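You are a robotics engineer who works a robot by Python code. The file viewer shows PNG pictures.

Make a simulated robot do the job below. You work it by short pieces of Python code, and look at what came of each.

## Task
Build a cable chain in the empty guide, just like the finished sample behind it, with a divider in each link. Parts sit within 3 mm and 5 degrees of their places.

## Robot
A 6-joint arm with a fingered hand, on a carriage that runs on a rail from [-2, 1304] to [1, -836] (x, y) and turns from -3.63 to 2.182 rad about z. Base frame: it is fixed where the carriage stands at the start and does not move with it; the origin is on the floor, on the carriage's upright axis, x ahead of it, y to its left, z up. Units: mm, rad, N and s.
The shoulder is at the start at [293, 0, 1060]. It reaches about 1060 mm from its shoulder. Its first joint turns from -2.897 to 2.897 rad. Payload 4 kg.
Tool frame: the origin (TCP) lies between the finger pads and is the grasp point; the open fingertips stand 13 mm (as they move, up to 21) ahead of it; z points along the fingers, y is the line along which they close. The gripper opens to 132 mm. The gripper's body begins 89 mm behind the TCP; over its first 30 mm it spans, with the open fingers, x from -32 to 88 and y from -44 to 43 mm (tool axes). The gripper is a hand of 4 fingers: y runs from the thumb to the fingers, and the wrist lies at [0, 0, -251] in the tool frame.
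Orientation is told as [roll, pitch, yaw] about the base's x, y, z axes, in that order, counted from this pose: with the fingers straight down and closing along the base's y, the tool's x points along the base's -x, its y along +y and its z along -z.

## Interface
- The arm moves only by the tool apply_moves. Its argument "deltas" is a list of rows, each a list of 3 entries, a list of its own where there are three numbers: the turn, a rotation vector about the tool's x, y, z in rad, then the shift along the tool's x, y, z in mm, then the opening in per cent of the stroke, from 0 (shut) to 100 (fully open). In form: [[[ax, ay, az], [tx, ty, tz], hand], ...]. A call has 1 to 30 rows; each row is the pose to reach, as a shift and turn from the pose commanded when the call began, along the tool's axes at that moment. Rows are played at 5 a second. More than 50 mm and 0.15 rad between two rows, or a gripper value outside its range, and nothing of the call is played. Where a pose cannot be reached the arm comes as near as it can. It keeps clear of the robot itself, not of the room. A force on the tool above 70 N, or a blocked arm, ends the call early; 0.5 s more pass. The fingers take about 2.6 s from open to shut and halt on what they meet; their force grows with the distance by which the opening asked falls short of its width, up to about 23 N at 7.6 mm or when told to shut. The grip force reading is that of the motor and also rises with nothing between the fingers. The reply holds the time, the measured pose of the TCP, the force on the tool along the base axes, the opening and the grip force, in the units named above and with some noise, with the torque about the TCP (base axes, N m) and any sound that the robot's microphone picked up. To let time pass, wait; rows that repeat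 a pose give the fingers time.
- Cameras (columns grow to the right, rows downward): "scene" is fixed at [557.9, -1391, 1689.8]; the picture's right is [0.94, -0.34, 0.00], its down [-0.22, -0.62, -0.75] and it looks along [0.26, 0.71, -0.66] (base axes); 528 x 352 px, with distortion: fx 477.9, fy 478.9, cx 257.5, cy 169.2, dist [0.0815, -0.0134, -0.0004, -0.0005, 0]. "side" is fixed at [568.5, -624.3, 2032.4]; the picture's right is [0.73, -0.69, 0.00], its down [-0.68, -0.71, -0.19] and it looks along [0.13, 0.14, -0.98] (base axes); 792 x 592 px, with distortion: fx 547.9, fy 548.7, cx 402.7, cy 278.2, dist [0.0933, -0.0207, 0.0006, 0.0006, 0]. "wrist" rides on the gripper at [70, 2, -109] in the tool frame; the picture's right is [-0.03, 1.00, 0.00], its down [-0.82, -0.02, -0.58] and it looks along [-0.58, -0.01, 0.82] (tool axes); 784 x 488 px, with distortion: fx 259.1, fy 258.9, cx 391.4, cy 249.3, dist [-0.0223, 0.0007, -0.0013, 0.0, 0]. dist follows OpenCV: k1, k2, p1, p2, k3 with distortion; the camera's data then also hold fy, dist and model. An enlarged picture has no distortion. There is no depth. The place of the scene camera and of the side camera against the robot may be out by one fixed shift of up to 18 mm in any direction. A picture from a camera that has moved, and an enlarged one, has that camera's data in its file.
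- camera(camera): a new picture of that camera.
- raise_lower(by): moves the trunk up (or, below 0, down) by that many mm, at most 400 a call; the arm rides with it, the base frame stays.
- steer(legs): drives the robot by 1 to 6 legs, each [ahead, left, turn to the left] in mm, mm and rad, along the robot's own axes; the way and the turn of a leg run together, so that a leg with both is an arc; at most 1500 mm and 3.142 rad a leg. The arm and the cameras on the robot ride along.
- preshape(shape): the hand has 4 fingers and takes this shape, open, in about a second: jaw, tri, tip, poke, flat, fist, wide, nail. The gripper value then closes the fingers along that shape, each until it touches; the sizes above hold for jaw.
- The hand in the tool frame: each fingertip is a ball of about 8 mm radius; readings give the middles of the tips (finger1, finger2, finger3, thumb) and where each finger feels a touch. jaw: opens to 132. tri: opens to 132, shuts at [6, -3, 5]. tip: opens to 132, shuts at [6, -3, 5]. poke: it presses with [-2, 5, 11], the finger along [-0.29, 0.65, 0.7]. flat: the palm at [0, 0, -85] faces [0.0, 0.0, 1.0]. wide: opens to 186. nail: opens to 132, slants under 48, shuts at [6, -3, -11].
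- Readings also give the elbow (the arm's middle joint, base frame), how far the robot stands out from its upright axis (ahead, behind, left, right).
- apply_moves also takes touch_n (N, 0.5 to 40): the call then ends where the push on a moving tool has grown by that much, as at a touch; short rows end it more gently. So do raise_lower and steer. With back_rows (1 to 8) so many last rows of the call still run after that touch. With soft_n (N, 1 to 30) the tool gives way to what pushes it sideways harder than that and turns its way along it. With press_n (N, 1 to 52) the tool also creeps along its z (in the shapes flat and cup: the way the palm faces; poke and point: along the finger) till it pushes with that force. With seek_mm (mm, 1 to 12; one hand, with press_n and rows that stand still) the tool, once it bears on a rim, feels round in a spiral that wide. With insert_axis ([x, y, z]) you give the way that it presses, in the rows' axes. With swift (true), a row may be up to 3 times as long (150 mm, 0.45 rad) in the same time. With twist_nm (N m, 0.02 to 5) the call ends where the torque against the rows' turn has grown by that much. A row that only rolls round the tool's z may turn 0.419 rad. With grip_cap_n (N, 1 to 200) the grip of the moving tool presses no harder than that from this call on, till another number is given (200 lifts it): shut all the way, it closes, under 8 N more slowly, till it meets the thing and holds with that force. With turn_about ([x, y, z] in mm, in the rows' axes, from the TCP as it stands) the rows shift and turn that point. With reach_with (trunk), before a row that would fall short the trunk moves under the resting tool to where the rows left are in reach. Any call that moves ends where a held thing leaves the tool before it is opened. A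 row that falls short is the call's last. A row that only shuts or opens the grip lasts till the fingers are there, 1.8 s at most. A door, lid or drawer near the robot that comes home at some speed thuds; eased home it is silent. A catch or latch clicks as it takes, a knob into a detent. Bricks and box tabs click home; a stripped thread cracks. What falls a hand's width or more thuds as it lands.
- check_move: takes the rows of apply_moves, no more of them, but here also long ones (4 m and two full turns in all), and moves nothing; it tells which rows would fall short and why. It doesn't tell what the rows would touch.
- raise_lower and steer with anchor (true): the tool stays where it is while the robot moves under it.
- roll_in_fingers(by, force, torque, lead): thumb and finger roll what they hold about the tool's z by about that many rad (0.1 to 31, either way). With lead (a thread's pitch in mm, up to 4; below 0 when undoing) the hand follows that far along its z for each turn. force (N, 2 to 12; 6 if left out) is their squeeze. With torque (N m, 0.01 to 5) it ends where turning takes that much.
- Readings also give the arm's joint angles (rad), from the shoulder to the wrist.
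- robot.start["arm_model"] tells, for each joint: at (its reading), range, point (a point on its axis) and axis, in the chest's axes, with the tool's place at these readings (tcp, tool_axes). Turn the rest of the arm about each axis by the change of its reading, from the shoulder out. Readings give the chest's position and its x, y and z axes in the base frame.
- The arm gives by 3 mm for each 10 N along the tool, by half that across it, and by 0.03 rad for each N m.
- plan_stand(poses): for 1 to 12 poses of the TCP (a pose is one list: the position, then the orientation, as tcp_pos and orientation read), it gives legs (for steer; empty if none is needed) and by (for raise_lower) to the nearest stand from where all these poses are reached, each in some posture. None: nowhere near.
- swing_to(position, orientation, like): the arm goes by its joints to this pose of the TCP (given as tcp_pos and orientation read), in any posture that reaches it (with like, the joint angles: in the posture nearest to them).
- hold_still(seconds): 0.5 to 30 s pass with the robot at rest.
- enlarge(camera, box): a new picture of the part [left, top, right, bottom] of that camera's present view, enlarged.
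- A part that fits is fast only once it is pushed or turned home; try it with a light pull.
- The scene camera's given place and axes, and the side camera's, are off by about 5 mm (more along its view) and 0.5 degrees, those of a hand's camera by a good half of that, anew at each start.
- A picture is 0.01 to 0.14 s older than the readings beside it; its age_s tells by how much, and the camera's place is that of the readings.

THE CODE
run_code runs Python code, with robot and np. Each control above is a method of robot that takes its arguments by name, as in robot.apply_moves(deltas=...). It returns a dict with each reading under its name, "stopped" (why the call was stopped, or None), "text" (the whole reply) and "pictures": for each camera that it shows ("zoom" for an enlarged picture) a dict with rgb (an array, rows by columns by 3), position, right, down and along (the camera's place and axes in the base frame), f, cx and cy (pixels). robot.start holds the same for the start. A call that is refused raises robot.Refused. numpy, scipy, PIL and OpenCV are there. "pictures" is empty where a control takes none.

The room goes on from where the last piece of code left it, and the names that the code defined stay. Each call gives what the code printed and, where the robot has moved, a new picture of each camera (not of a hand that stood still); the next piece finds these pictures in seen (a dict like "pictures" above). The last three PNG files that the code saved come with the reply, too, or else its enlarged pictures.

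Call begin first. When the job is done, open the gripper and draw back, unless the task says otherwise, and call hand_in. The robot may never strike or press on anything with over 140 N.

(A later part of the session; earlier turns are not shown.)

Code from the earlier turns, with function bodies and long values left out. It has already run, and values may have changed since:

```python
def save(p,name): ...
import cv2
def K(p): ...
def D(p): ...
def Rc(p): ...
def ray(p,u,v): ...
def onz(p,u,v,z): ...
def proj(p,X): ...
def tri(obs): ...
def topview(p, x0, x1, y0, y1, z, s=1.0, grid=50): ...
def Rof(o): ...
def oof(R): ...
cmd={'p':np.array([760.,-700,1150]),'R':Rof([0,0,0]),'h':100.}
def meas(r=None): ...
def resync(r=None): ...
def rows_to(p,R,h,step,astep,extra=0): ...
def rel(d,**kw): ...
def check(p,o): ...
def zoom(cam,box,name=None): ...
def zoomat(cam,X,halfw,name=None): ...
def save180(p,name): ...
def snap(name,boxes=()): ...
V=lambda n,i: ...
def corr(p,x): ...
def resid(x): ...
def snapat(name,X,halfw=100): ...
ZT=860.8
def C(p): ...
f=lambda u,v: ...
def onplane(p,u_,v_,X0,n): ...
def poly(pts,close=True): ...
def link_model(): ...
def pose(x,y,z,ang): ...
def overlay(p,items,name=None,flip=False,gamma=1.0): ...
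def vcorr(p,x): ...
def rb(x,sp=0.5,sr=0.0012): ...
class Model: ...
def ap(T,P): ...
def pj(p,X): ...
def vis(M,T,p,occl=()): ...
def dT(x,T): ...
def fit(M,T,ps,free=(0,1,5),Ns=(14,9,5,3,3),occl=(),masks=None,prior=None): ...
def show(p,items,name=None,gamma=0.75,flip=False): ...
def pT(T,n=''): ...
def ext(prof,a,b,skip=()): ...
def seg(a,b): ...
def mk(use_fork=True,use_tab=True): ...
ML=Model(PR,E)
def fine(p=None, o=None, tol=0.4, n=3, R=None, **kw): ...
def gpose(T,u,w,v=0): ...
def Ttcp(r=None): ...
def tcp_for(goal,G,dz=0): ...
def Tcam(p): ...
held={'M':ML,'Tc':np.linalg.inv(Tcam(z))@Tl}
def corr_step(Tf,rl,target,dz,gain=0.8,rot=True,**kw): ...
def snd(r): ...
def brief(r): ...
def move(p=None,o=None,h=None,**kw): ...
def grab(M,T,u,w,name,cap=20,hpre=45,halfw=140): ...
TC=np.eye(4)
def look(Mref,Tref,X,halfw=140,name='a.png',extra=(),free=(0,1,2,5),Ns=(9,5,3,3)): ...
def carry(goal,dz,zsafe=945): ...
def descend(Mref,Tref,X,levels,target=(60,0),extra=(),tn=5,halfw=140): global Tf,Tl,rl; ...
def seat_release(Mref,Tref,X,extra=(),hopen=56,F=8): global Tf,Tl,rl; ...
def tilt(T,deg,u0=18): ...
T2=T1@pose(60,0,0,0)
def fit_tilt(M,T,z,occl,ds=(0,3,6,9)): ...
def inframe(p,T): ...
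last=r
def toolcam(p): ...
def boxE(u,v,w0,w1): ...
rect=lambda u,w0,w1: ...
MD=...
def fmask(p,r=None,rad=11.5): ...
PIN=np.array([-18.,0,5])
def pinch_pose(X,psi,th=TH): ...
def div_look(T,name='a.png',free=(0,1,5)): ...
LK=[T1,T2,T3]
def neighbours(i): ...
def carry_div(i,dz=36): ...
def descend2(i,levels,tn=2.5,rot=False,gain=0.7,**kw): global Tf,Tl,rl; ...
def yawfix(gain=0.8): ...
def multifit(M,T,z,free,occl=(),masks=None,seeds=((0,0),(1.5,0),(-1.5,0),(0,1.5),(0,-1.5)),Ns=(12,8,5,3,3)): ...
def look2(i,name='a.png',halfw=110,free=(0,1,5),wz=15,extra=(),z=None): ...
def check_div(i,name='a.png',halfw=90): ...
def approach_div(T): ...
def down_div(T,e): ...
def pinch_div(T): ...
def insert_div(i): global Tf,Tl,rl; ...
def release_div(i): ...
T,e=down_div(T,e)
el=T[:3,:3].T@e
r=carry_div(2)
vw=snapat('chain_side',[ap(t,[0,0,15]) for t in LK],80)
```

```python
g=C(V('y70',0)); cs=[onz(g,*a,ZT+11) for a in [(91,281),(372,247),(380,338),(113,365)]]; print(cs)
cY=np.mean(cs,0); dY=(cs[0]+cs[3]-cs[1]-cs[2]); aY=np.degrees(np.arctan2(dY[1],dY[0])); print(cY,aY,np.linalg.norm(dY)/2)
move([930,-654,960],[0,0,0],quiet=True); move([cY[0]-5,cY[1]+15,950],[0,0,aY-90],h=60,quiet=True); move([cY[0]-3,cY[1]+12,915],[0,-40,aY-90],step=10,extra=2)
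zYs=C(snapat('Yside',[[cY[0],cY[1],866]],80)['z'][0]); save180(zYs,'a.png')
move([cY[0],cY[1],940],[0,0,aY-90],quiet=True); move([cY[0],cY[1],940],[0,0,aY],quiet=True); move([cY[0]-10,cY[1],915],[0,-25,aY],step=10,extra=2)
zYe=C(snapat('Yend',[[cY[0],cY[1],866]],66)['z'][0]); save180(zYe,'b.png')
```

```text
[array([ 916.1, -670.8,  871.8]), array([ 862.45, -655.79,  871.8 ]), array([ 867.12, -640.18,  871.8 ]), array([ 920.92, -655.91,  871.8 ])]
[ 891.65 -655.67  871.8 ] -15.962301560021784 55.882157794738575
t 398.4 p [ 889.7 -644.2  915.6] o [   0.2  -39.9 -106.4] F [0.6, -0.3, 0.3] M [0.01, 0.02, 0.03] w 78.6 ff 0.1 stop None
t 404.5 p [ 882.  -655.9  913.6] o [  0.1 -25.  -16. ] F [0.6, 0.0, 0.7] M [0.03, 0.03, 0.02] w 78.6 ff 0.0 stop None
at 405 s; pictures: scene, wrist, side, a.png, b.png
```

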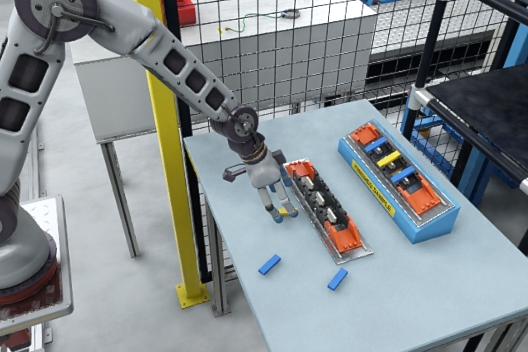

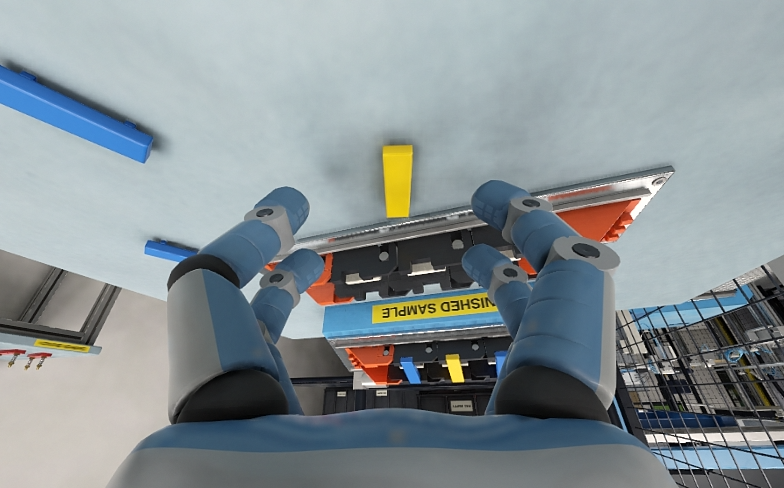

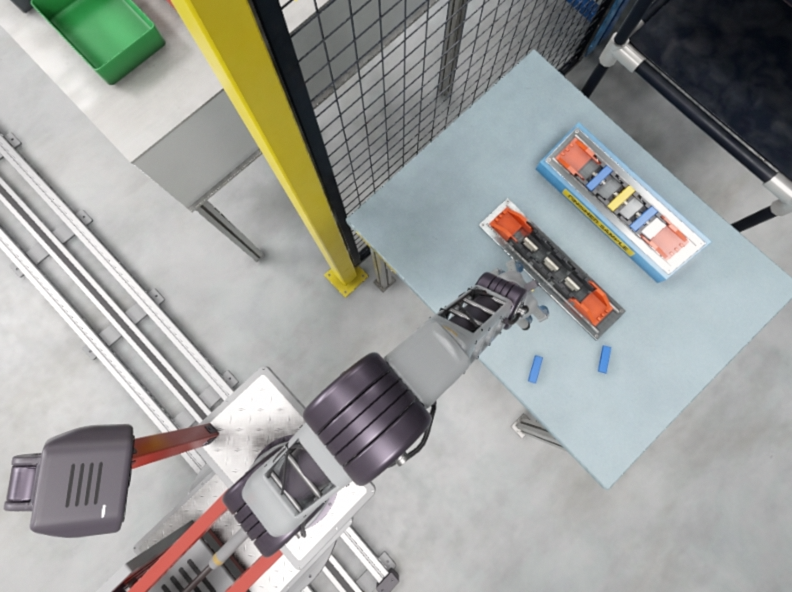

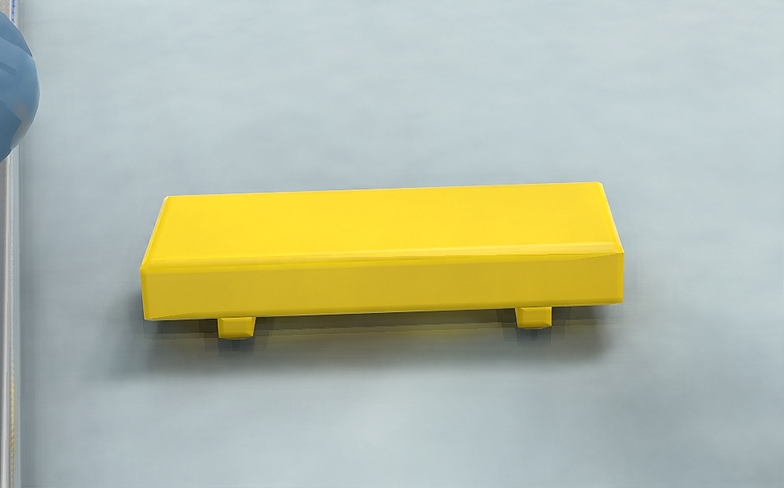

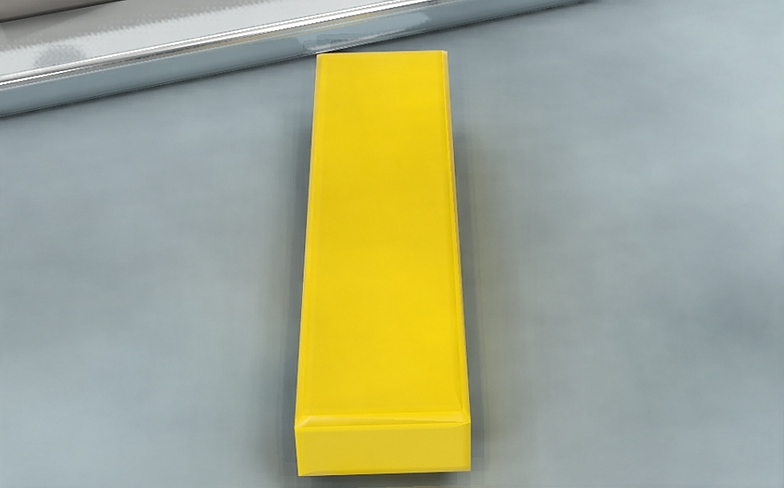

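```python
MB=Model([(rect(8,0,8),-28,28),(rect(7.5,-3,0),15.3,19.5),(rect(7.5,-3,0),-19.5,-15.3)],ext(rect(7.95,0.1,7.8),-27.95,27.95),res=0.25)
TY=pose(cY[0],cY[1],ZT+3,aY-90)
TY=fit(MB,TY,[zYs,zYe,C(V('y70',0))],free=(0,1,2,5),Ns=(20,14,9,5,3)); pT(TY); show(zYs,[(MB,fit(MB,TY,zYs,free=(0,1,2)))],'b.png',flip=True)
move([900,-640,965],[0,0,-60],quiet=True,h=8)
def link_look(i,halfw=110,name='a.png',extra=()):
    z=C(snapat('tmp',[ap(LK[i],[0,0,15])],halfw)['z'][0]); mk_=fmask(z)
    Tf=multifit(ML,LK[i],z,free=(0,1,2,5),occl=[(MD,LK[i]@pose(0,0,4,0))]+neighbours(i)+list(extra),masks=[mk_]); Tt=Tcam(z)@np.linalg.inv(TC)
    show(z,[(ML,Tf)],name); pin_=ap(np.linalg.inv(Tf),ap(Tt,PIN)); print('  pinch pt in link',pin_,fit.q); link_look.z=z
    return Tf,pin_
def press_div(i,F=11):
    p,R=pinch_pose(ap(LK[i],[0,0,50]),-180)
    move([p[0],p[1],960],R=R,step=20,quiet=True); move(p,R=R,step=5,extra=1,quiet=True)
    for lv in (36,32):
        Tf,q=link_look(i); rel(Tf[:3,:3]@np.array([-0.7*q[0],-0.7*q[1],lv-q[2]]),step=2,extra=1,quiet=True)
    Tf,q=link_look(i); assert abs(q[1])<1.5
    r=rel(Tf[:3,:3]@np.array([-0.5*q[0],-0.5*q[1],-6]),step=0.8,touch_n=2.5); print(r.get('touch'))
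    Tf,q=link_look(i)
    for k in range(8):
        r=rel([0,0,-1.2],extra=2); 
        if r['mean force'][2]>F: break
    print(r.get('touch'),r['fingertips']); Tf,q=link_look(i)
    rel([0,0,12],step=2,quiet=True); rel([0,0,20],step=8,extra=1,quiet=True)
press_div(0); check_div(0,'c.png')
```

```text
[ 892.75 -655.17  861.62] rpy [   0.      0.   -106.12] (482, 518, 0.56)
  pinch pt in link [ 0.25  0.12 49.85] (225, 700, 0.36)
  pinch pt in link [-0.79  0.92 35.65] (225, 689, 0.34)
  pinch pt in link [-0.18 -0.02 32.87] (219, 679, 0.37)
STOP: stopped in row 3: the force on the tool changed by as much as was asked; the commanded pose now lies on the row's line, as far along as the tool got
t 415.9 p [ 992.6 -594.9  914.4] o [   0.2   32.8 -180. ] F [-0.1, -0.1, 1.0] M [0.03, 0.03, 0.06] w 10.2 ff 0.0 stop stopped in row 3: the force on the tool changed by as much as was asked; the commanded pose now lies on the row's line, as far along as the tool got
[None, [-23.3, 12.5, 15.4], [-23.5, -11.5, 15.2], None]
  pinch pt in link [-0.18 -0.27 33.22] (214, 681, 0.35)
t 416.5 p [ 992.1 -594.4  913.9] o [   0.2   33.  -179.8] F [1.6, -0.2, 4.6] M [-0.06, 0.04, 0.0] w 10.2 ff 0.3 stop None
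t 417.2 p [ 992.3 -594.4  913.7] o [   0.2   33.  -179.8] F [0.4, -0.1, 6.9] M [-0.04, 0.05, 0.0] w 10.3 ff 0.0 stop None
t 417.9 p [ 991.8 -594.4  913.1] o [   0.2   33.  -179.8] F [-1.0, -0.5, 7.7] M [-0.01, 0.15, 0.01] w 10.2 ff 0.1 stop None
t 418.6 p [ 991.8 -594.5  913.1] o [   0.2   33.  -179.8] F [-0.6, -1.2, 8.7] M [-0.02, 0.12, -0.01] w 10.2 ff 0.1 stop None
t 419.7 p [ 993.  -594.7  913.4] o [   0.4   33.  -179.7] F [-0.9, -2.1, 12.4] M [-0.07, 0.14, 0.0] w 10.3 ff 0.0 stop None
[None, [-22.5, 10.9, 13.8], [-23.3, -12.0, 13.5], None] [[18.2, 12.5, 5.4], [-18.2, 13.3, 4.7], [-17.9, -14.3, 4.6], [18.7, -13.4, 4.9]]
  pinch pt in link [-0.15 -0.24 32.79] (214, 675, 0.34)
link [ 980.73 -595.15  867.5 ] rpy [  0.     0.   -89.78] (266, 753, 0.38)
divider in link [-0.19  0.27  8.57] rpy [ 0.    0.   -0.09] (85, 189, 0.34)
at 422 s; pictures: scene, wrist, side, b.png, a.png, c.png
```

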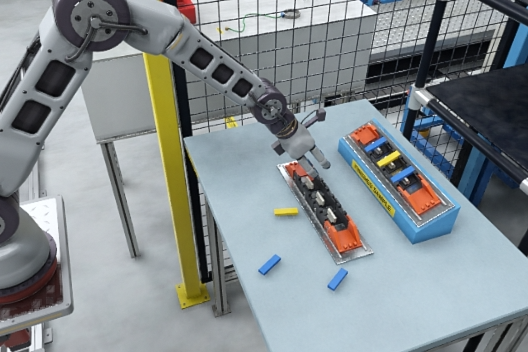

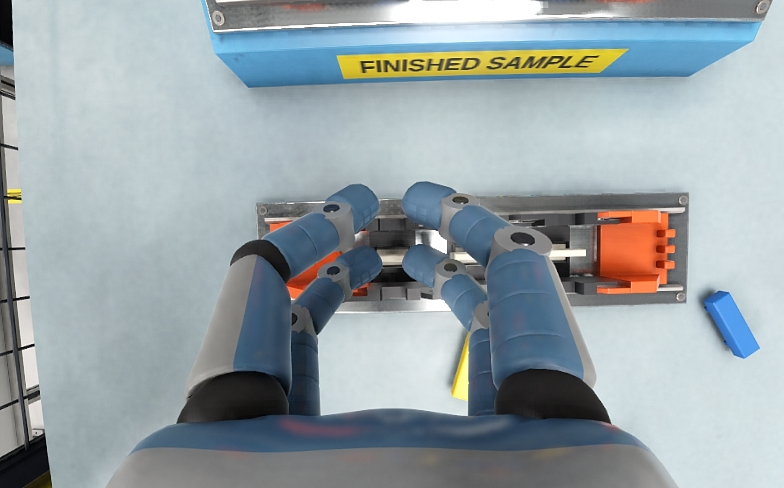

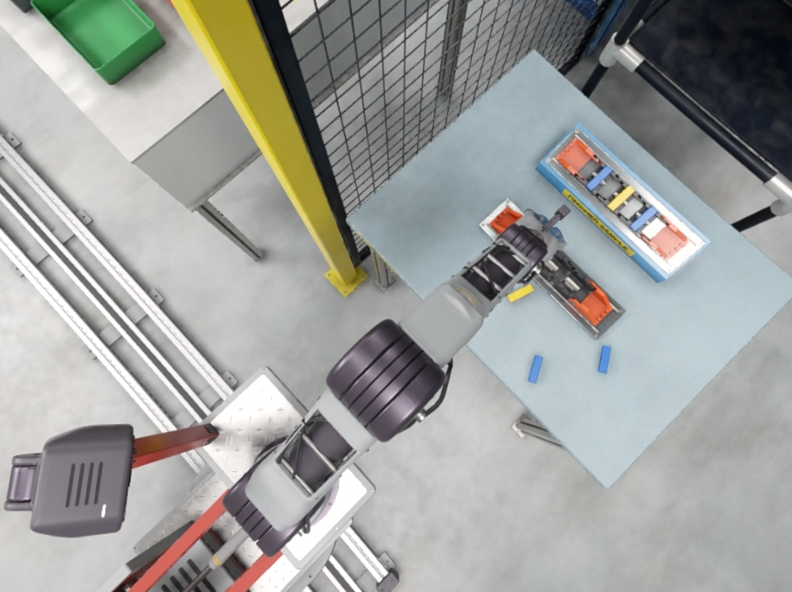

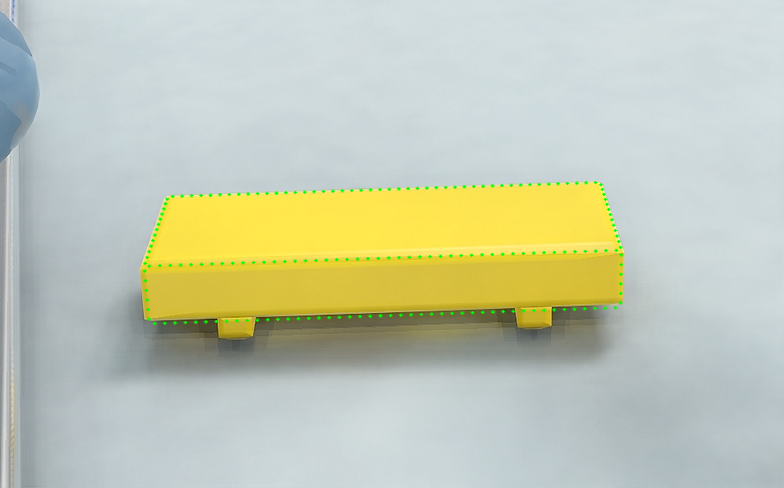

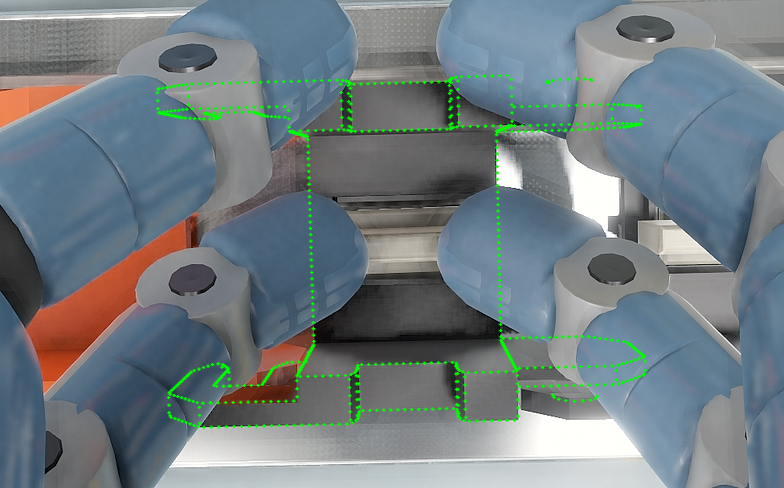

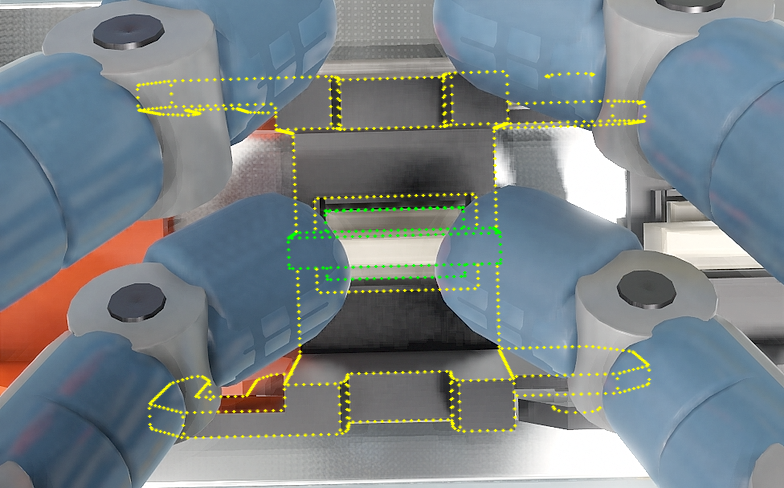

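```python
move([cmd['p'][0],cmd['p'][1],965],quiet=True,h=48)
for th in (33,20,0):
    p,R=pinch_pose([830,-700,ZT+40],-70,th); move(p+[0,0,30],R=R,quiet=True); p,R=pinch_pose([830,-700,ZT+17],-70,th); move(p,R=R,step=6,extra=1,quiet=True)
    r=rel([0,0,-14],step=0.8,touch_n=2,quiet=True); r=rel([0,0,-0.8],extra=2)
    w=C(robot.camera(camera='wrist')['pictures']['wrist']); Tt=Tcam(w)@np.linalg.inv(TC)
    print(th,'pinch height by camera pose',ap(Tt,PIN)[2]-ZT,'by tcp',ap(Ttcp(),PIN)[2]-ZT,r['fingertips'],r.get('touch'))
    rel([0,0,15],step=4,quiet=True)
```

```text
STOP: stopped in row 9: the force on the tool changed by as much as was asked; the commanded pose now lies on the row's line, as far along as the tool got
t 432.2 p [ 826.  -687.2  885.9] o [  0.1  33.2 -69.9] F [0.1, -0.6, 2.6] M [-0.06, 0.08, 0.02] w 62.9 ff 0.0 stop None
33 pinch height by camera pose 10.967708805043458 by tcp 11.053264252794065 [[18.5, 38.9, 4.9], [-17.7, 39.6, 4.9], [-18.0, -38.8, 4.6], [18.3, -39.1, 4.3]] [None, None, [-23.1, -40.5, 15.3], None]
STOP: stopped in row 11: the force on the tool changed by as much as was asked; the commanded pose now lies on the row's line, as far along as the tool got
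t 439.8 p [ 825.3 -687.   880.5] o [ -0.1  19.6 -70. ] F [-0.9, 0.2, 2.4] M [-0.03, 0.07, -0.01] w 63.1 ff 0.1 stop None
20 pinch height by camera pose 9.04354587857324 by tcp 8.952878525478013 [[18.5, 38.9, 4.9], [-17.7, 39.6, 4.9], [-18.7, -38.6, 5.4], [18.3, -39.1, 4.3]] [None, None, [-23.0, -39.7, 14.3], None]
STOP: stopped in row 15: the force on the tool changed by as much as was asked; the commanded pose now lies on the row's line, as far along as the tool got
t 448.3 p [ 822.6 -683.1  874.2] o [  0.1   0.2 -70. ] F [0.4, 0.1, 1.1] M [0.03, -0.09, -0.04] w 63.4 ff 0.1 stop None
0 pinch height by camera pose 8.221144624092176 by tcp 8.328042691926385 [[17.6, 39.6, 5.6], [-17.7, 39.6, 4.9], [-17.6, -39.8, 4.9], [18.3, -39.1, 4.3]] [[16.6, 41.3, 14.3], None, None, None]
at 450 s; pictures: scene, wrist, side
```

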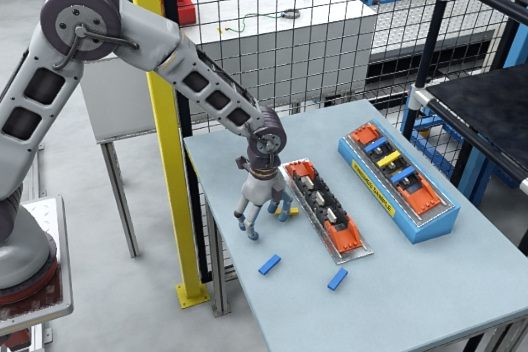

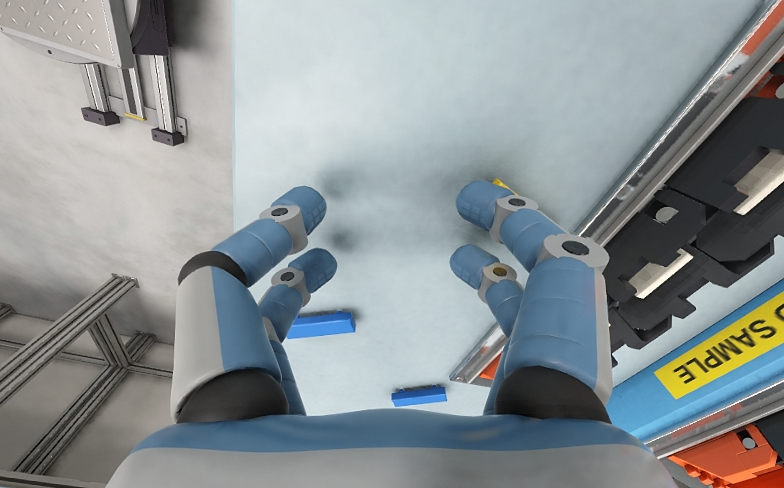

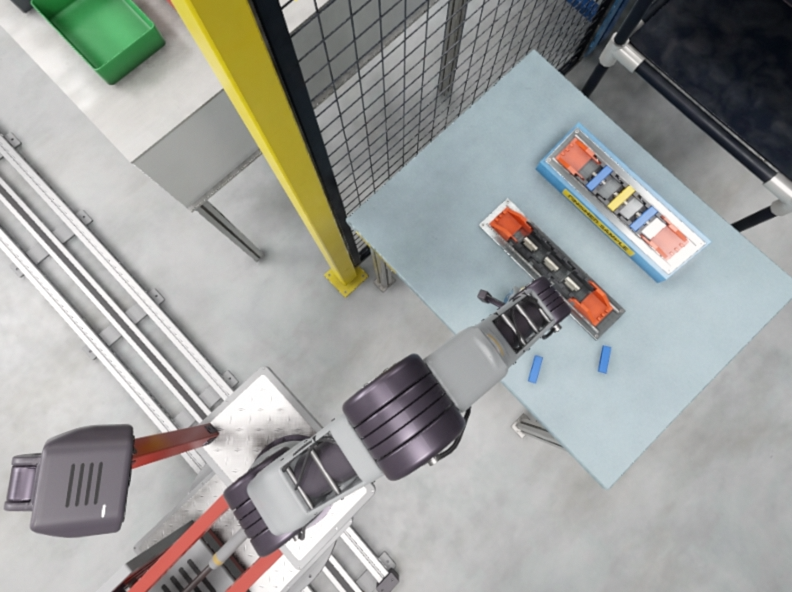

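```python
rel([0,0,35],quiet=True)
TH2=15
def bar_look(T,name='a.png',free=(0,1,5),Ns=(20,14,9,5,3),hw=95):
    z=C(snapat('tmp',[ap(T,[0,0,5])],hw)['z'][0]); mk_=fmask(z)
    T=fit(MB,T,z,free=free,Ns=Ns,masks=[mk_]); Tt=Tcam(z)@np.linalg.inv(TC)
    e=ap(T,[0,0,7])-ap(Tt,PIN); pT(T,' bar'); print('  target-pinch in bar axes',T[:3,:3].T@e,'yaw err',np.degrees(np.arcsin((T[:3,:3].T@Tt[:3,1])[0])))
    im=show(z,[(MB,T)],gamma=1.0)
    for tp in last['fingertips'][1:3]:
        c=ap(Tt,[-18,tp[1],5]); q=pj(z,c[None])[0]; d=(Rc(z)@(c-z['position']))[2]; cv2.circle(im,tuple(np.round(q).astype(int)),int(round(8*z['f']/d)),(255,0,0),1); cv2.circle(im,tuple(np.round(q).astype(int)),2,(255,0,0),-1)
    save(im,name); bar_look.z=z
    return T,e
ZB=863.0
z=C(snapat('tmp',[ap(TY,[0,0,5])],95)['z'][0]); T=TY.copy(); T[2,3]=ZB; T=fit(MB,T,z,Ns=(20,14,9,5,3),masks=[fmask(z)]); pT(T,'yellow now'); show(z,[(MB,T)],'b.png')
g=C(V('G2',-1)); cs=[onz(g,*a,ZB+8) for a in [(69,40),(24,103),(51,127),(96,68)]]; c=np.mean(cs,0); d=cs[0]+cs[3]-cs[1]-cs[2]; print(c,np.linalg.norm(d)/2,np.degrees(np.arctan2(d[1],d[0])))
TB1=pose(c[0],c[1],ZB,np.degrees(np.arctan2(d[1],d[0]))-90); TB1=fit(MB,TB1,g,Ns=(6,4,3)); pT(TB1)
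def approach_bar(T,off=0):
    a=np.degrees(np.arctan2(T[1,0],T[0,0])); p,R=pinch_pose(ap(T,[0,off,7+28]),a,TH2)
    move([cmd['p'][0],cmd['p'][1],945],step=12,quiet=True,h=50)
    move([p[0],p[1],945],R=R,step=20,astep=0.1,quiet=True); r=move(p,R=R,step=8,extra=2)
    return bar_look(T)
T,e=approach_bar(TB1)
```

```text
yellow now [ 894.32 -656.02  863.  ] rpy [   0.      0.   -105.51] (104, 196, 0.26)
[ 798.84 -788.05  871.  ] 55.341170935106106 28.90708520515637
 [ 797.69 -788.24  863.  ] rpy [  0.     0.   -61.72] (195, 195, 0.43)
t 454.1 p [ 789.5 -774.4  904.8] o [  0.3  14.9 -61.9] F [1.2, -0.2, -0.4] M [0.0, -0.02, 0.0] w 65.9 ff 0.1 stop None
 bar [ 798.92 -789.07  863.  ] rpy [  0.     0.   -61.97] (176, 176, 0.54)
  target-pinch in bar axes [  0.37   2.02 -24.85] yaw err 0.0021602650076746896
at 454 s; pictures: scene, wrist, side, b.png, a.png
```

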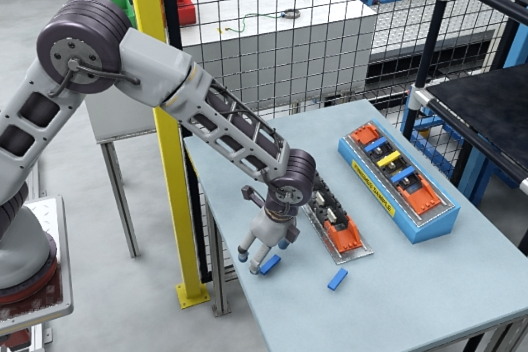

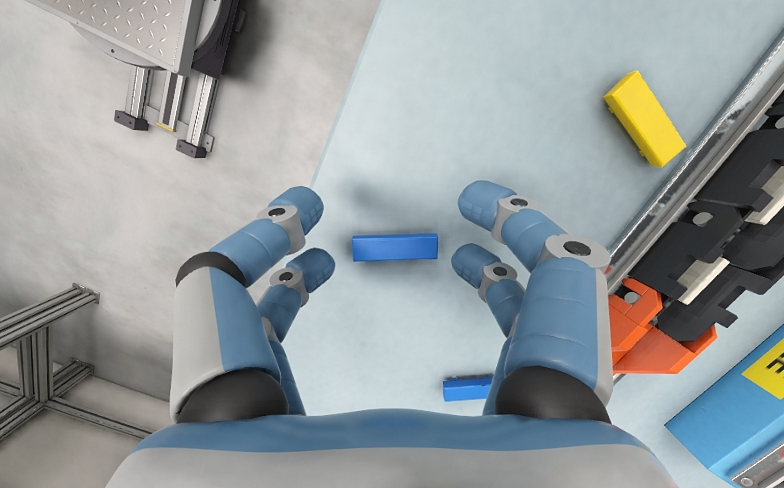

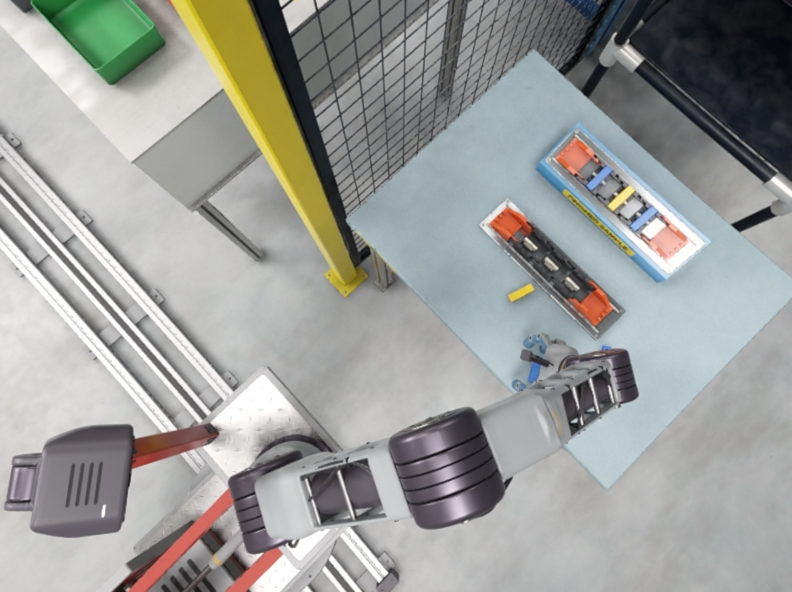

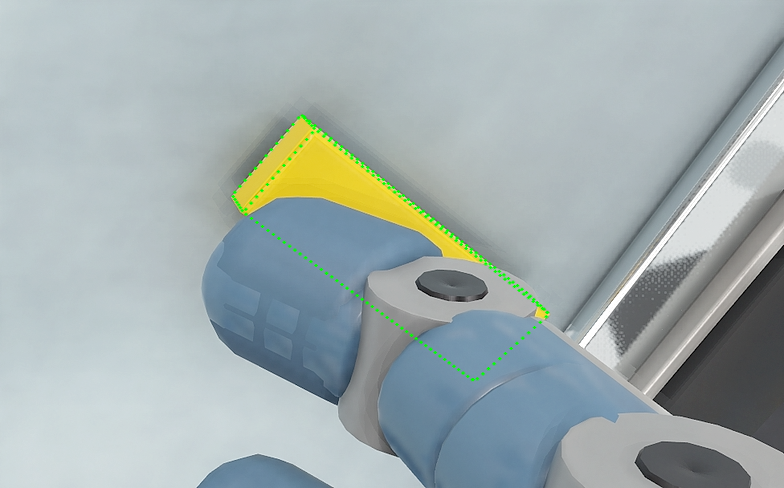

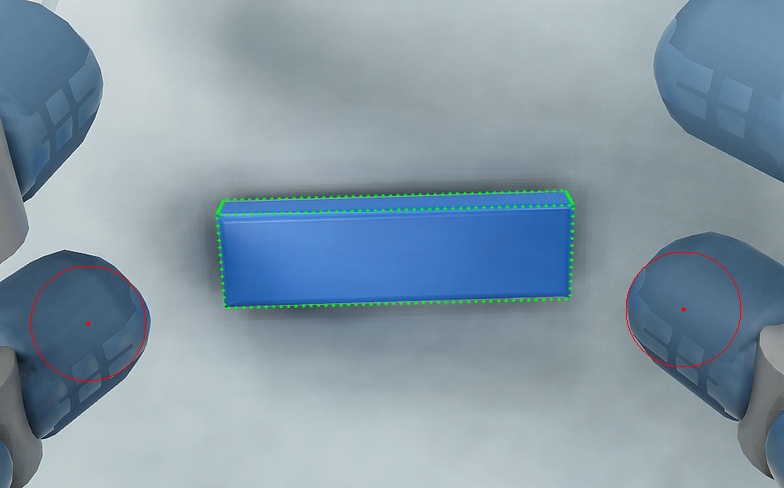

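```python
def down_bar(T,e,off=0):
    o=T[:3,1]*off
    r=rel([(e+o)[0]*.8,(e+o)[1]*.8,e[2]+13],step=3,extra=2,touch_n=2.5); T,e=bar_look(T)
    for k in range(3):
        el=T[:3,:3].T@(e+o)
        if abs(el[0])<0.8 and abs(el[1])<1.0: break
        r=rel([(e+o)[0]*.6,(e+o)[1]*.6,-0.5],step=1,extra=2); T,e=bar_look(T)
    r=rel([(e+o)[0]*.5,(e+o)[1]*.5,e[2]-5],step=1,touch_n=2); print(r.get('touch')); T,e=bar_look(T)
    return T,e
T,e=down_bar(T,e)
```

```text
t 455.5 p [ 789.6 -772.3  894.2] o [  0.3  14.9 -61.9] F [-0.2, -0.4, 0.1] M [0.02, -0.01, 0.01] w 65.9 ff 0.0 stop None
 bar [ 799.42 -787.84  863.  ] rpy [  0.     0.   -61.87] (176, 176, 0.51)
  target-pinch in bar axes [  0.88   0.85 -14.33] yaw err 0.022121647395620905
t 456.2 p [ 791.4 -775.   893.9] o [  0.3  14.9 -61.9] F [1.0, 0.5, 0.2] M [-0.01, 0.01, -0.02] w 65.9 ff 0.1 stop None
 bar [ 799.07 -788.08  863.  ] rpy [  0.     0.   -61.92] (176, 176, 0.49)
  target-pinch in bar axes [ -0.21   0.09 -13.67] yaw err 0.04793945640305394
STOP: stopped in row 16: the force on the tool changed by as much as was asked; the commanded pose now lies on the row's line, as far along as the tool got
t 460.0 p [ 791.5 -774.4  879.6] o [  0.3  14.9 -61.9] F [-0.7, -0.3, -0.2] M [0.01, -0.01, -0.01] w 65.5 ff 0.1 stop stopped in row 16: the force on the tool changed by as much as was asked; the commanded pose now lies on the row's line, as far along as the tool got
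None
 bar [ 799.63 -788.11  863.  ] rpy [  0.     0.   -61.83] (165, 176, 0.38)
  target-pinch in bar axes [-0.63  0.04 -1.09] yaw err 0.0979667280802832
at 460 s; pictures: scene, wrist, side, a.png
```

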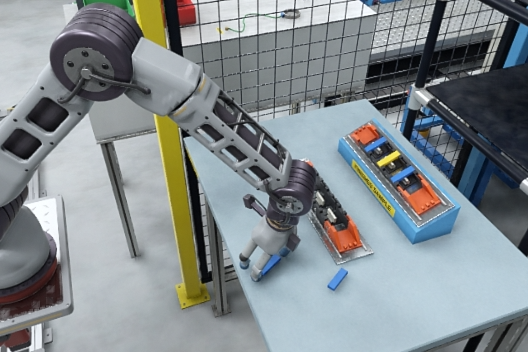

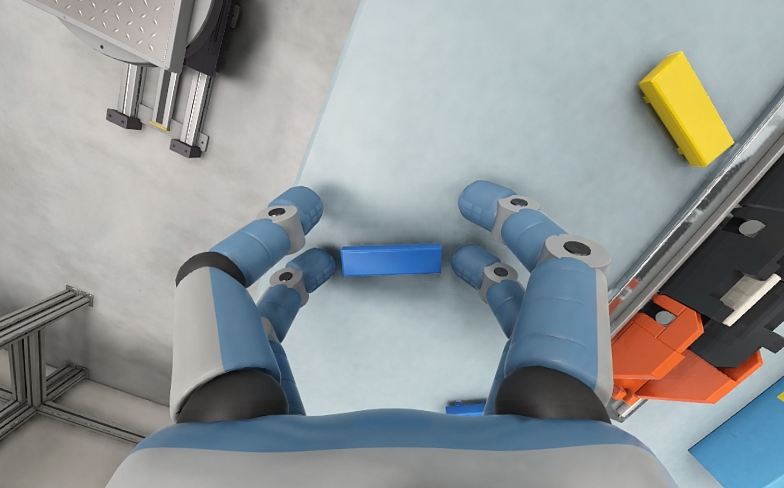

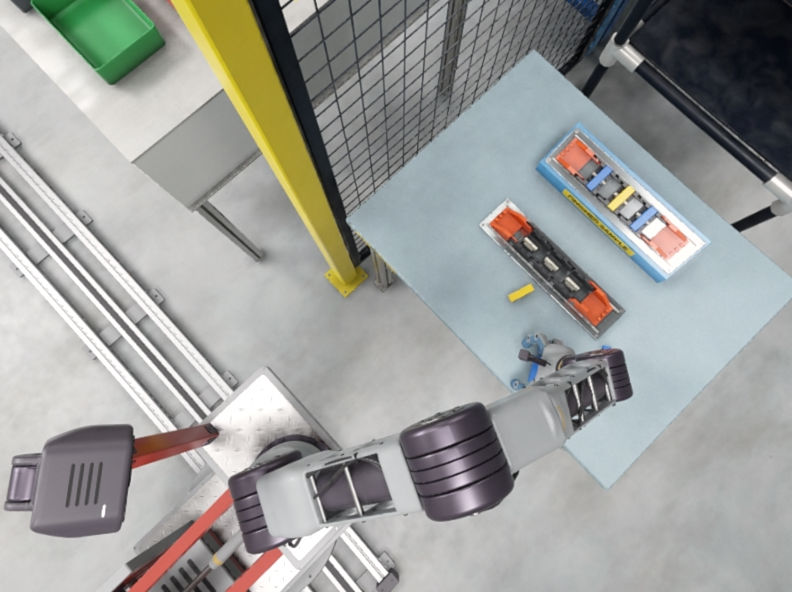

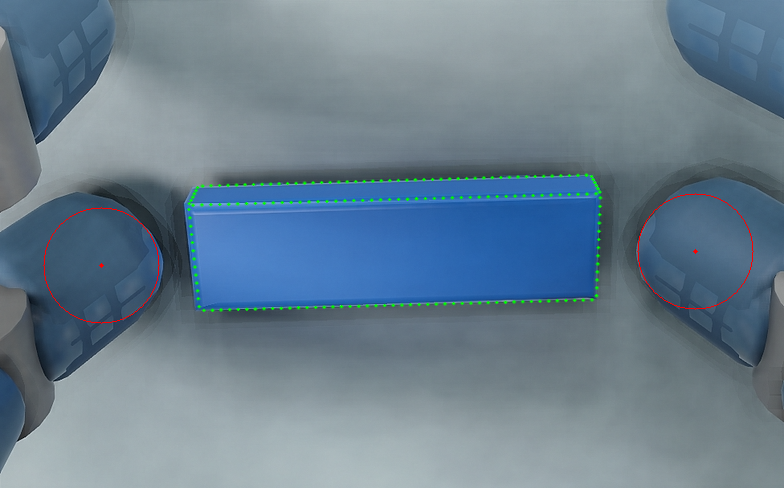

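```python
r=rel([0,0,-0.6],extra=2); print(r.get('touch'))
T,e=bar_look(T,free=(0,1,2,5)); z0=bar_look.z; held['M']=MB; held['Tc']=np.linalg.inv(Tcam(z0))@T
r=move(h=38,extra=3,grip_cap_n=12); print(r['fingertips'],r.get('touch'))
r=rel([0,0,7],step=1.5,extra=2); print(r['fingertips'],r.get('touch'))
z=C(snapat('tmp',[ap(T,[0,0,12])],95)['z'][0]); Tl=Tcam(z)@held['Tc']; show(z,[(MB,Tl)],'b.png',gamma=1)
zs=zoomat('scene',ap(T,[0,0,10]),44,'c.png')
```

```text
t 460.6 p [ 791.7 -774.4  879.5] o [  0.3  14.8 -61.9] F [0.3, -0.7, 3.3] M [0.0, -0.04, -0.01] w 65.8 ff 0.0 stop None
[None, [-23.2, 42.8, 14.8], [-23.4, -42.3, 14.0], None]
 bar [ 799.12 -787.89  864.15] rpy [  0.     0.   -62.06] (176, 176, 0.73)
  target-pinch in bar axes [-1.2 -0.4  0.2] yaw err -0.127096725858418
t 462.5 p [ 792.8 -773.2  879.8] o [  0.1  14.8 -61.8] F [0.5, -0.5, 3.4] M [-0.09, 0.08, 0.04] w 51.3 ff 0.0 stop None
[[18.6, 32.6, 5.5], [-17.8, 34.1, 5.2], [-18.4, -33.4, 6.5], [18.0, -32.7, 5.6]] [None, [-18.0, 27.9, 5.9], [-21.2, -32.6, 11.0], None]
t 464.1 p [ 792.1 -773.4  885.9] o [  0.2  15.  -61.8] F [-0.1, -0.8, -0.1] M [0.01, 0.01, -0.05] w 51.0 ff 0.0 stop None
[[18.6, 32.6, 5.5], [-17.7, 34.1, 5.7], [-18.4, -33.4, 6.5], [18.0, -32.7, 5.6]] [None, [-18.1, 28.8, 6.1], [-18.9, -27.9, 6.1], None]
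at 464 s; pictures: scene, wrist, side, a.png, b.png, c.png
```

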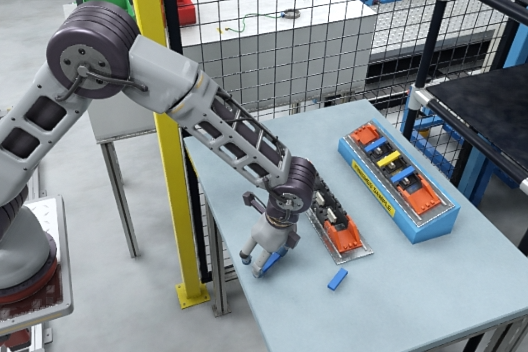

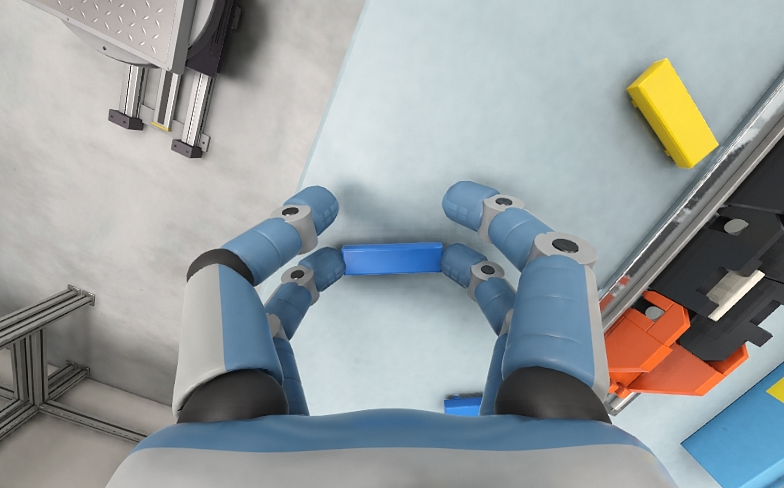

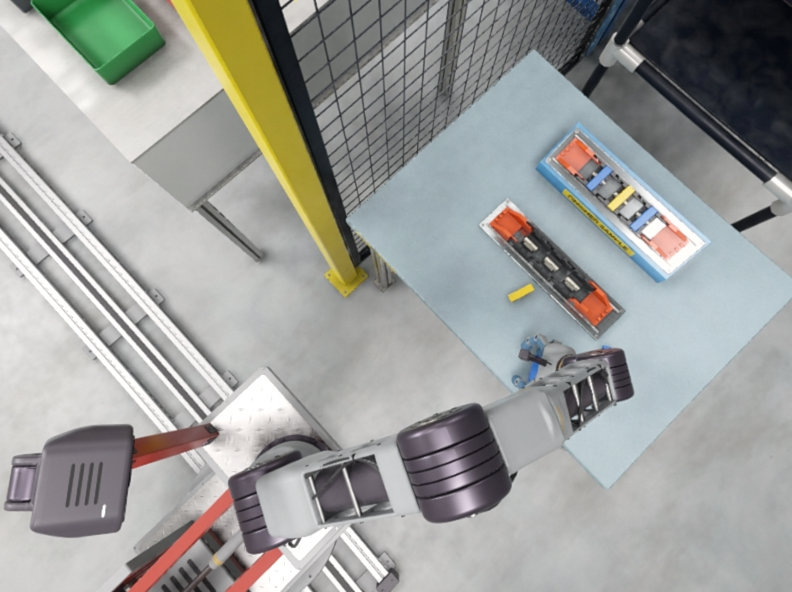

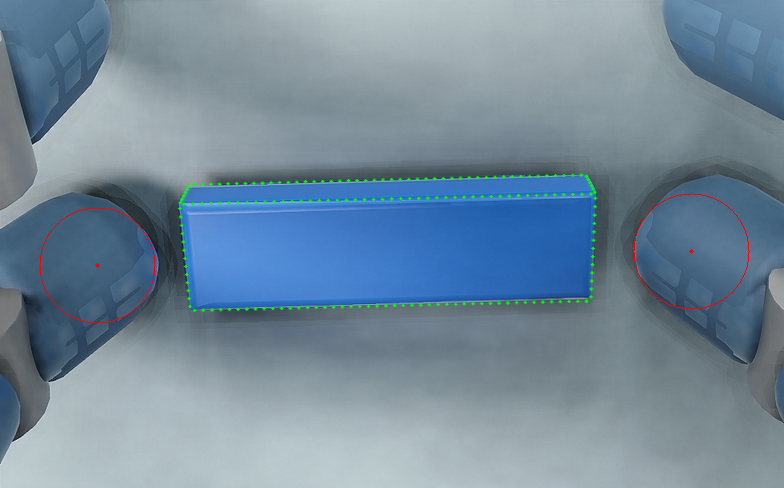

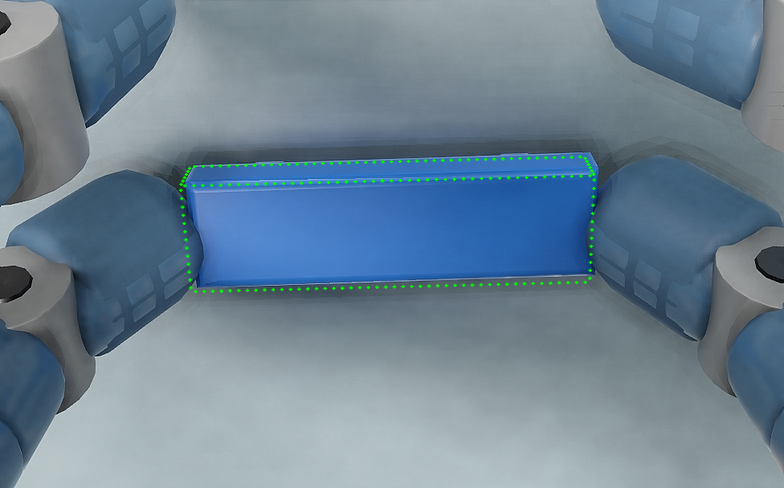

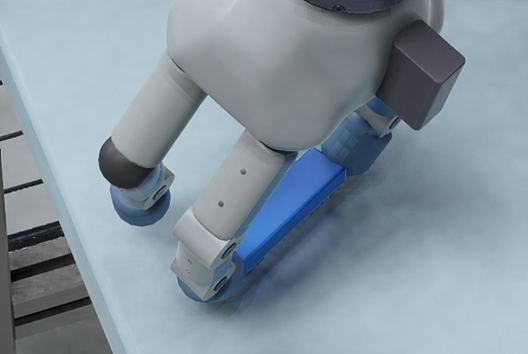

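```python
Tl=fit(MB,Tl,z,free=(0,1,5),Ns=(12,8,5,3),masks=[fmask(z)]); Tc=np.linalg.inv(Tcam(z))@Tl; print('shift',Tc[:3,3]-held['Tc'][:3,3],fit.q); held['Tc']=Tc
T6=fit(MB,Tl,z,free=range(6),Ns=(5,3),masks=[fmask(z)]); pT(np.linalg.inv(Tl)@T6,'6dof vs level')
def carry_bar(i,dz=20):
    G=TC@held['Tc']; goal=LK[i]@pose(0,0,23,0); p,R=tcp_for(goal,G,dz)
    move([cmd['p'][0],cmd['p'][1],942],step=8,quiet=True)
    move([p[0],p[1],942],R=R,step=15,astep=0.06,quiet=True); return move(p,R=R,step=4,extra=2)
r=carry_bar(0); print(r.get('touch'))
DV=[(MD,t@pose(0,0,4,0)) for t in LK]
Tl,Tf,rl=look2(0,wz=28,extra=DV,halfw=120)
```

```text
shift [ 0.7  -0.53 -0.2 ] (149, 176, 0.7)
6dof vs level [ 0.82 -0.56 -2.12] rpy [-0.79  0.14 -0.08] (146, 176, 0.33)
t 471.9 p [ 980.4 -580.6  926.9] o [  0.1  14.9 -89.8] F [-0.4, -0.2, -0.2] M [-0.01, -0.01, -0.02] w 51.4 ff 0.1 stop None
[None, [-17.3, 28.9, 4.9], [-18.0, -28.0, 5.6], None]
  in-hand change [-0.39  0.36  0.14] (150, 176, 0.82)
  ref [ 981.19 -594.16  867.27] rpy [  0.     0.   -89.71] (395, 477, 0.3)
  held in ref frame [-0.59  0.44 43.11] [-0.24  0.19  0.49] cmd [ 980.82 -579.97  925.97]
at 472 s; pictures: scene, wrist, side, a.png
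```

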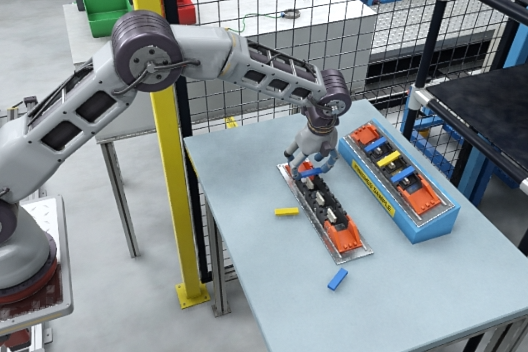

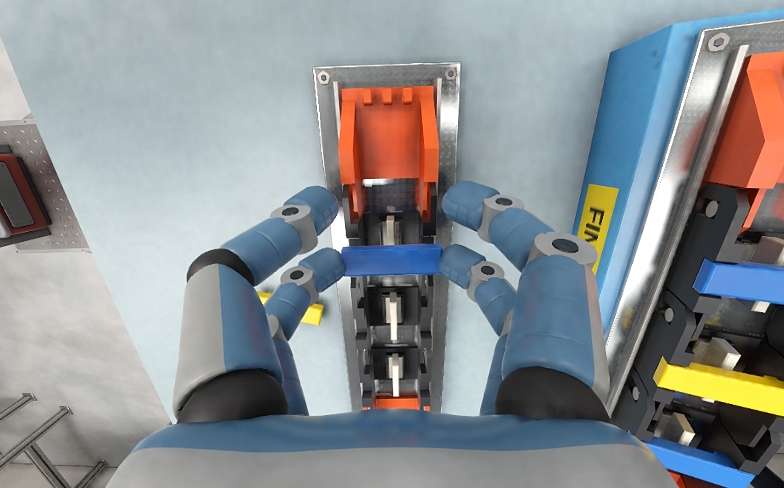

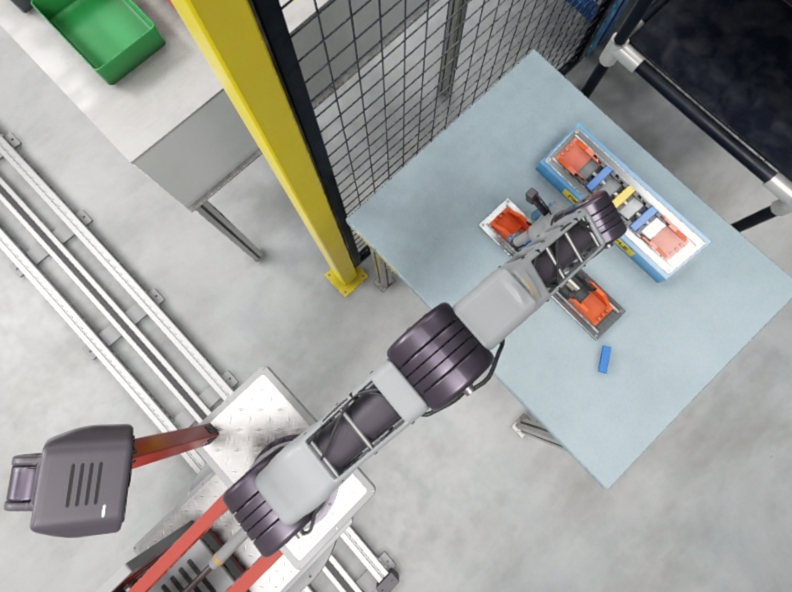

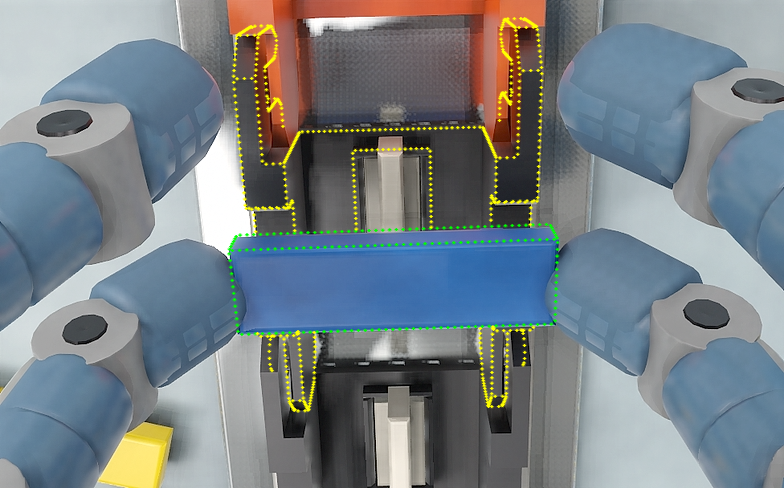

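```python
kw=dict(wz=28,extra=DV,halfw=120)
ok=descend2(0,[36,33.5],gain=0.6,**kw)
for k in range(4):
    if abs(rl[0,3])<0.6 and abs(rl[1,3])<0.6: break
    corr_step(Tf,rl,(0,0),min(0,33-rl[2,3]),gain=0.55,rot=False,step=1); Tl,Tf,rl=look2(0,**kw)
ok=descend2(0,[28],gain=0.4,**kw)
```

```text
t 473.4 p [ 981.3 -579.3  916.8] o [  0.1  14.9 -89.8] F [1.0, 1.2, -0.8] M [0.0, 0.0, -0.01] w 50.7 ff 0.0 stop None
  touch [None, [-18.8, 28.3, 5.1], [-17.3, -27.9, 6.4], None]
  in-hand change [ 0.31 -0.12 -0.05] (148, 176, 0.54)
  ref [ 980.43 -594.43  867.13] rpy [  0.     0.   -89.82] (392, 499, 0.38)
  held in ref frame [ 0.47  0.43 34.78] [-0.26  0.17 -0.78] cmd [ 980.71 -580.12  918.45]
t 474.6 p [ 981.1 -579.   918. ] o [  0.1  14.9 -89.8] F [-0.8, -0.4, -0.6] M [0.02, 0.01, -0.04] w 51.1 ff 0.1 stop None
  touch [None, [-18.2, 28.6, 6.4], [-18.7, -26.6, 5.3], None]
  in-hand change [1.05 0.09 0.03] (147, 176, 0.45)
  ref [ 980.89 -594.4   866.83] rpy [  0.    0.  -89.8] (398, 500, 0.4)
  held in ref frame [-0.75  0.87 33.85] [-0.21  0.2   0.4 ] cmd [ 980.58 -579.67  917.33]
t 475.6 p [ 979.5 -580.7  915.9] o [  0.1  14.9 -89.8] F [-0.4, 0.1, -0.3] M [0.04, 0.02, 0.02] w 51.1 ff 0.0 stop None
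  in-hand change [-0.96  0.16  0.06] (152, 176, 0.44)
  ref [ 980.61 -594.21  867.65] rpy [  0.     0.   -89.78] (406, 501, 0.35)
  held in ref frame [ 0.37 -0.45 32.74] [-0.19  0.07 -0.4 ] cmd [ 979.98 -580.21  916.37]
t 477.1 p [ 980.2 -580.7  912.8] o [  0.1  14.9 -89.8] F [0.9, 0.1, -0.1] M [0.01, 0.0, 0.01] w 51.1 ff 0.0 stop None
  touch [None, [-17.6, 27.2, 4.7], [-17.9, -28.2, 4.5], None]
  in-hand change [-0.09 -0.03 -0.01] (151, 176, 0.44)
  ref [ 980.2  -594.51  867.39] rpy [  0.     0.   -89.89] (392, 514, 0.39)
  held in ref frame [ 0.31 -0.39 28.02] [-0.29  0.17 -0.37] cmd [ 980.17 -580.19  911.86]
at 477 s; pictures: scene, wrist, side, a.png
```

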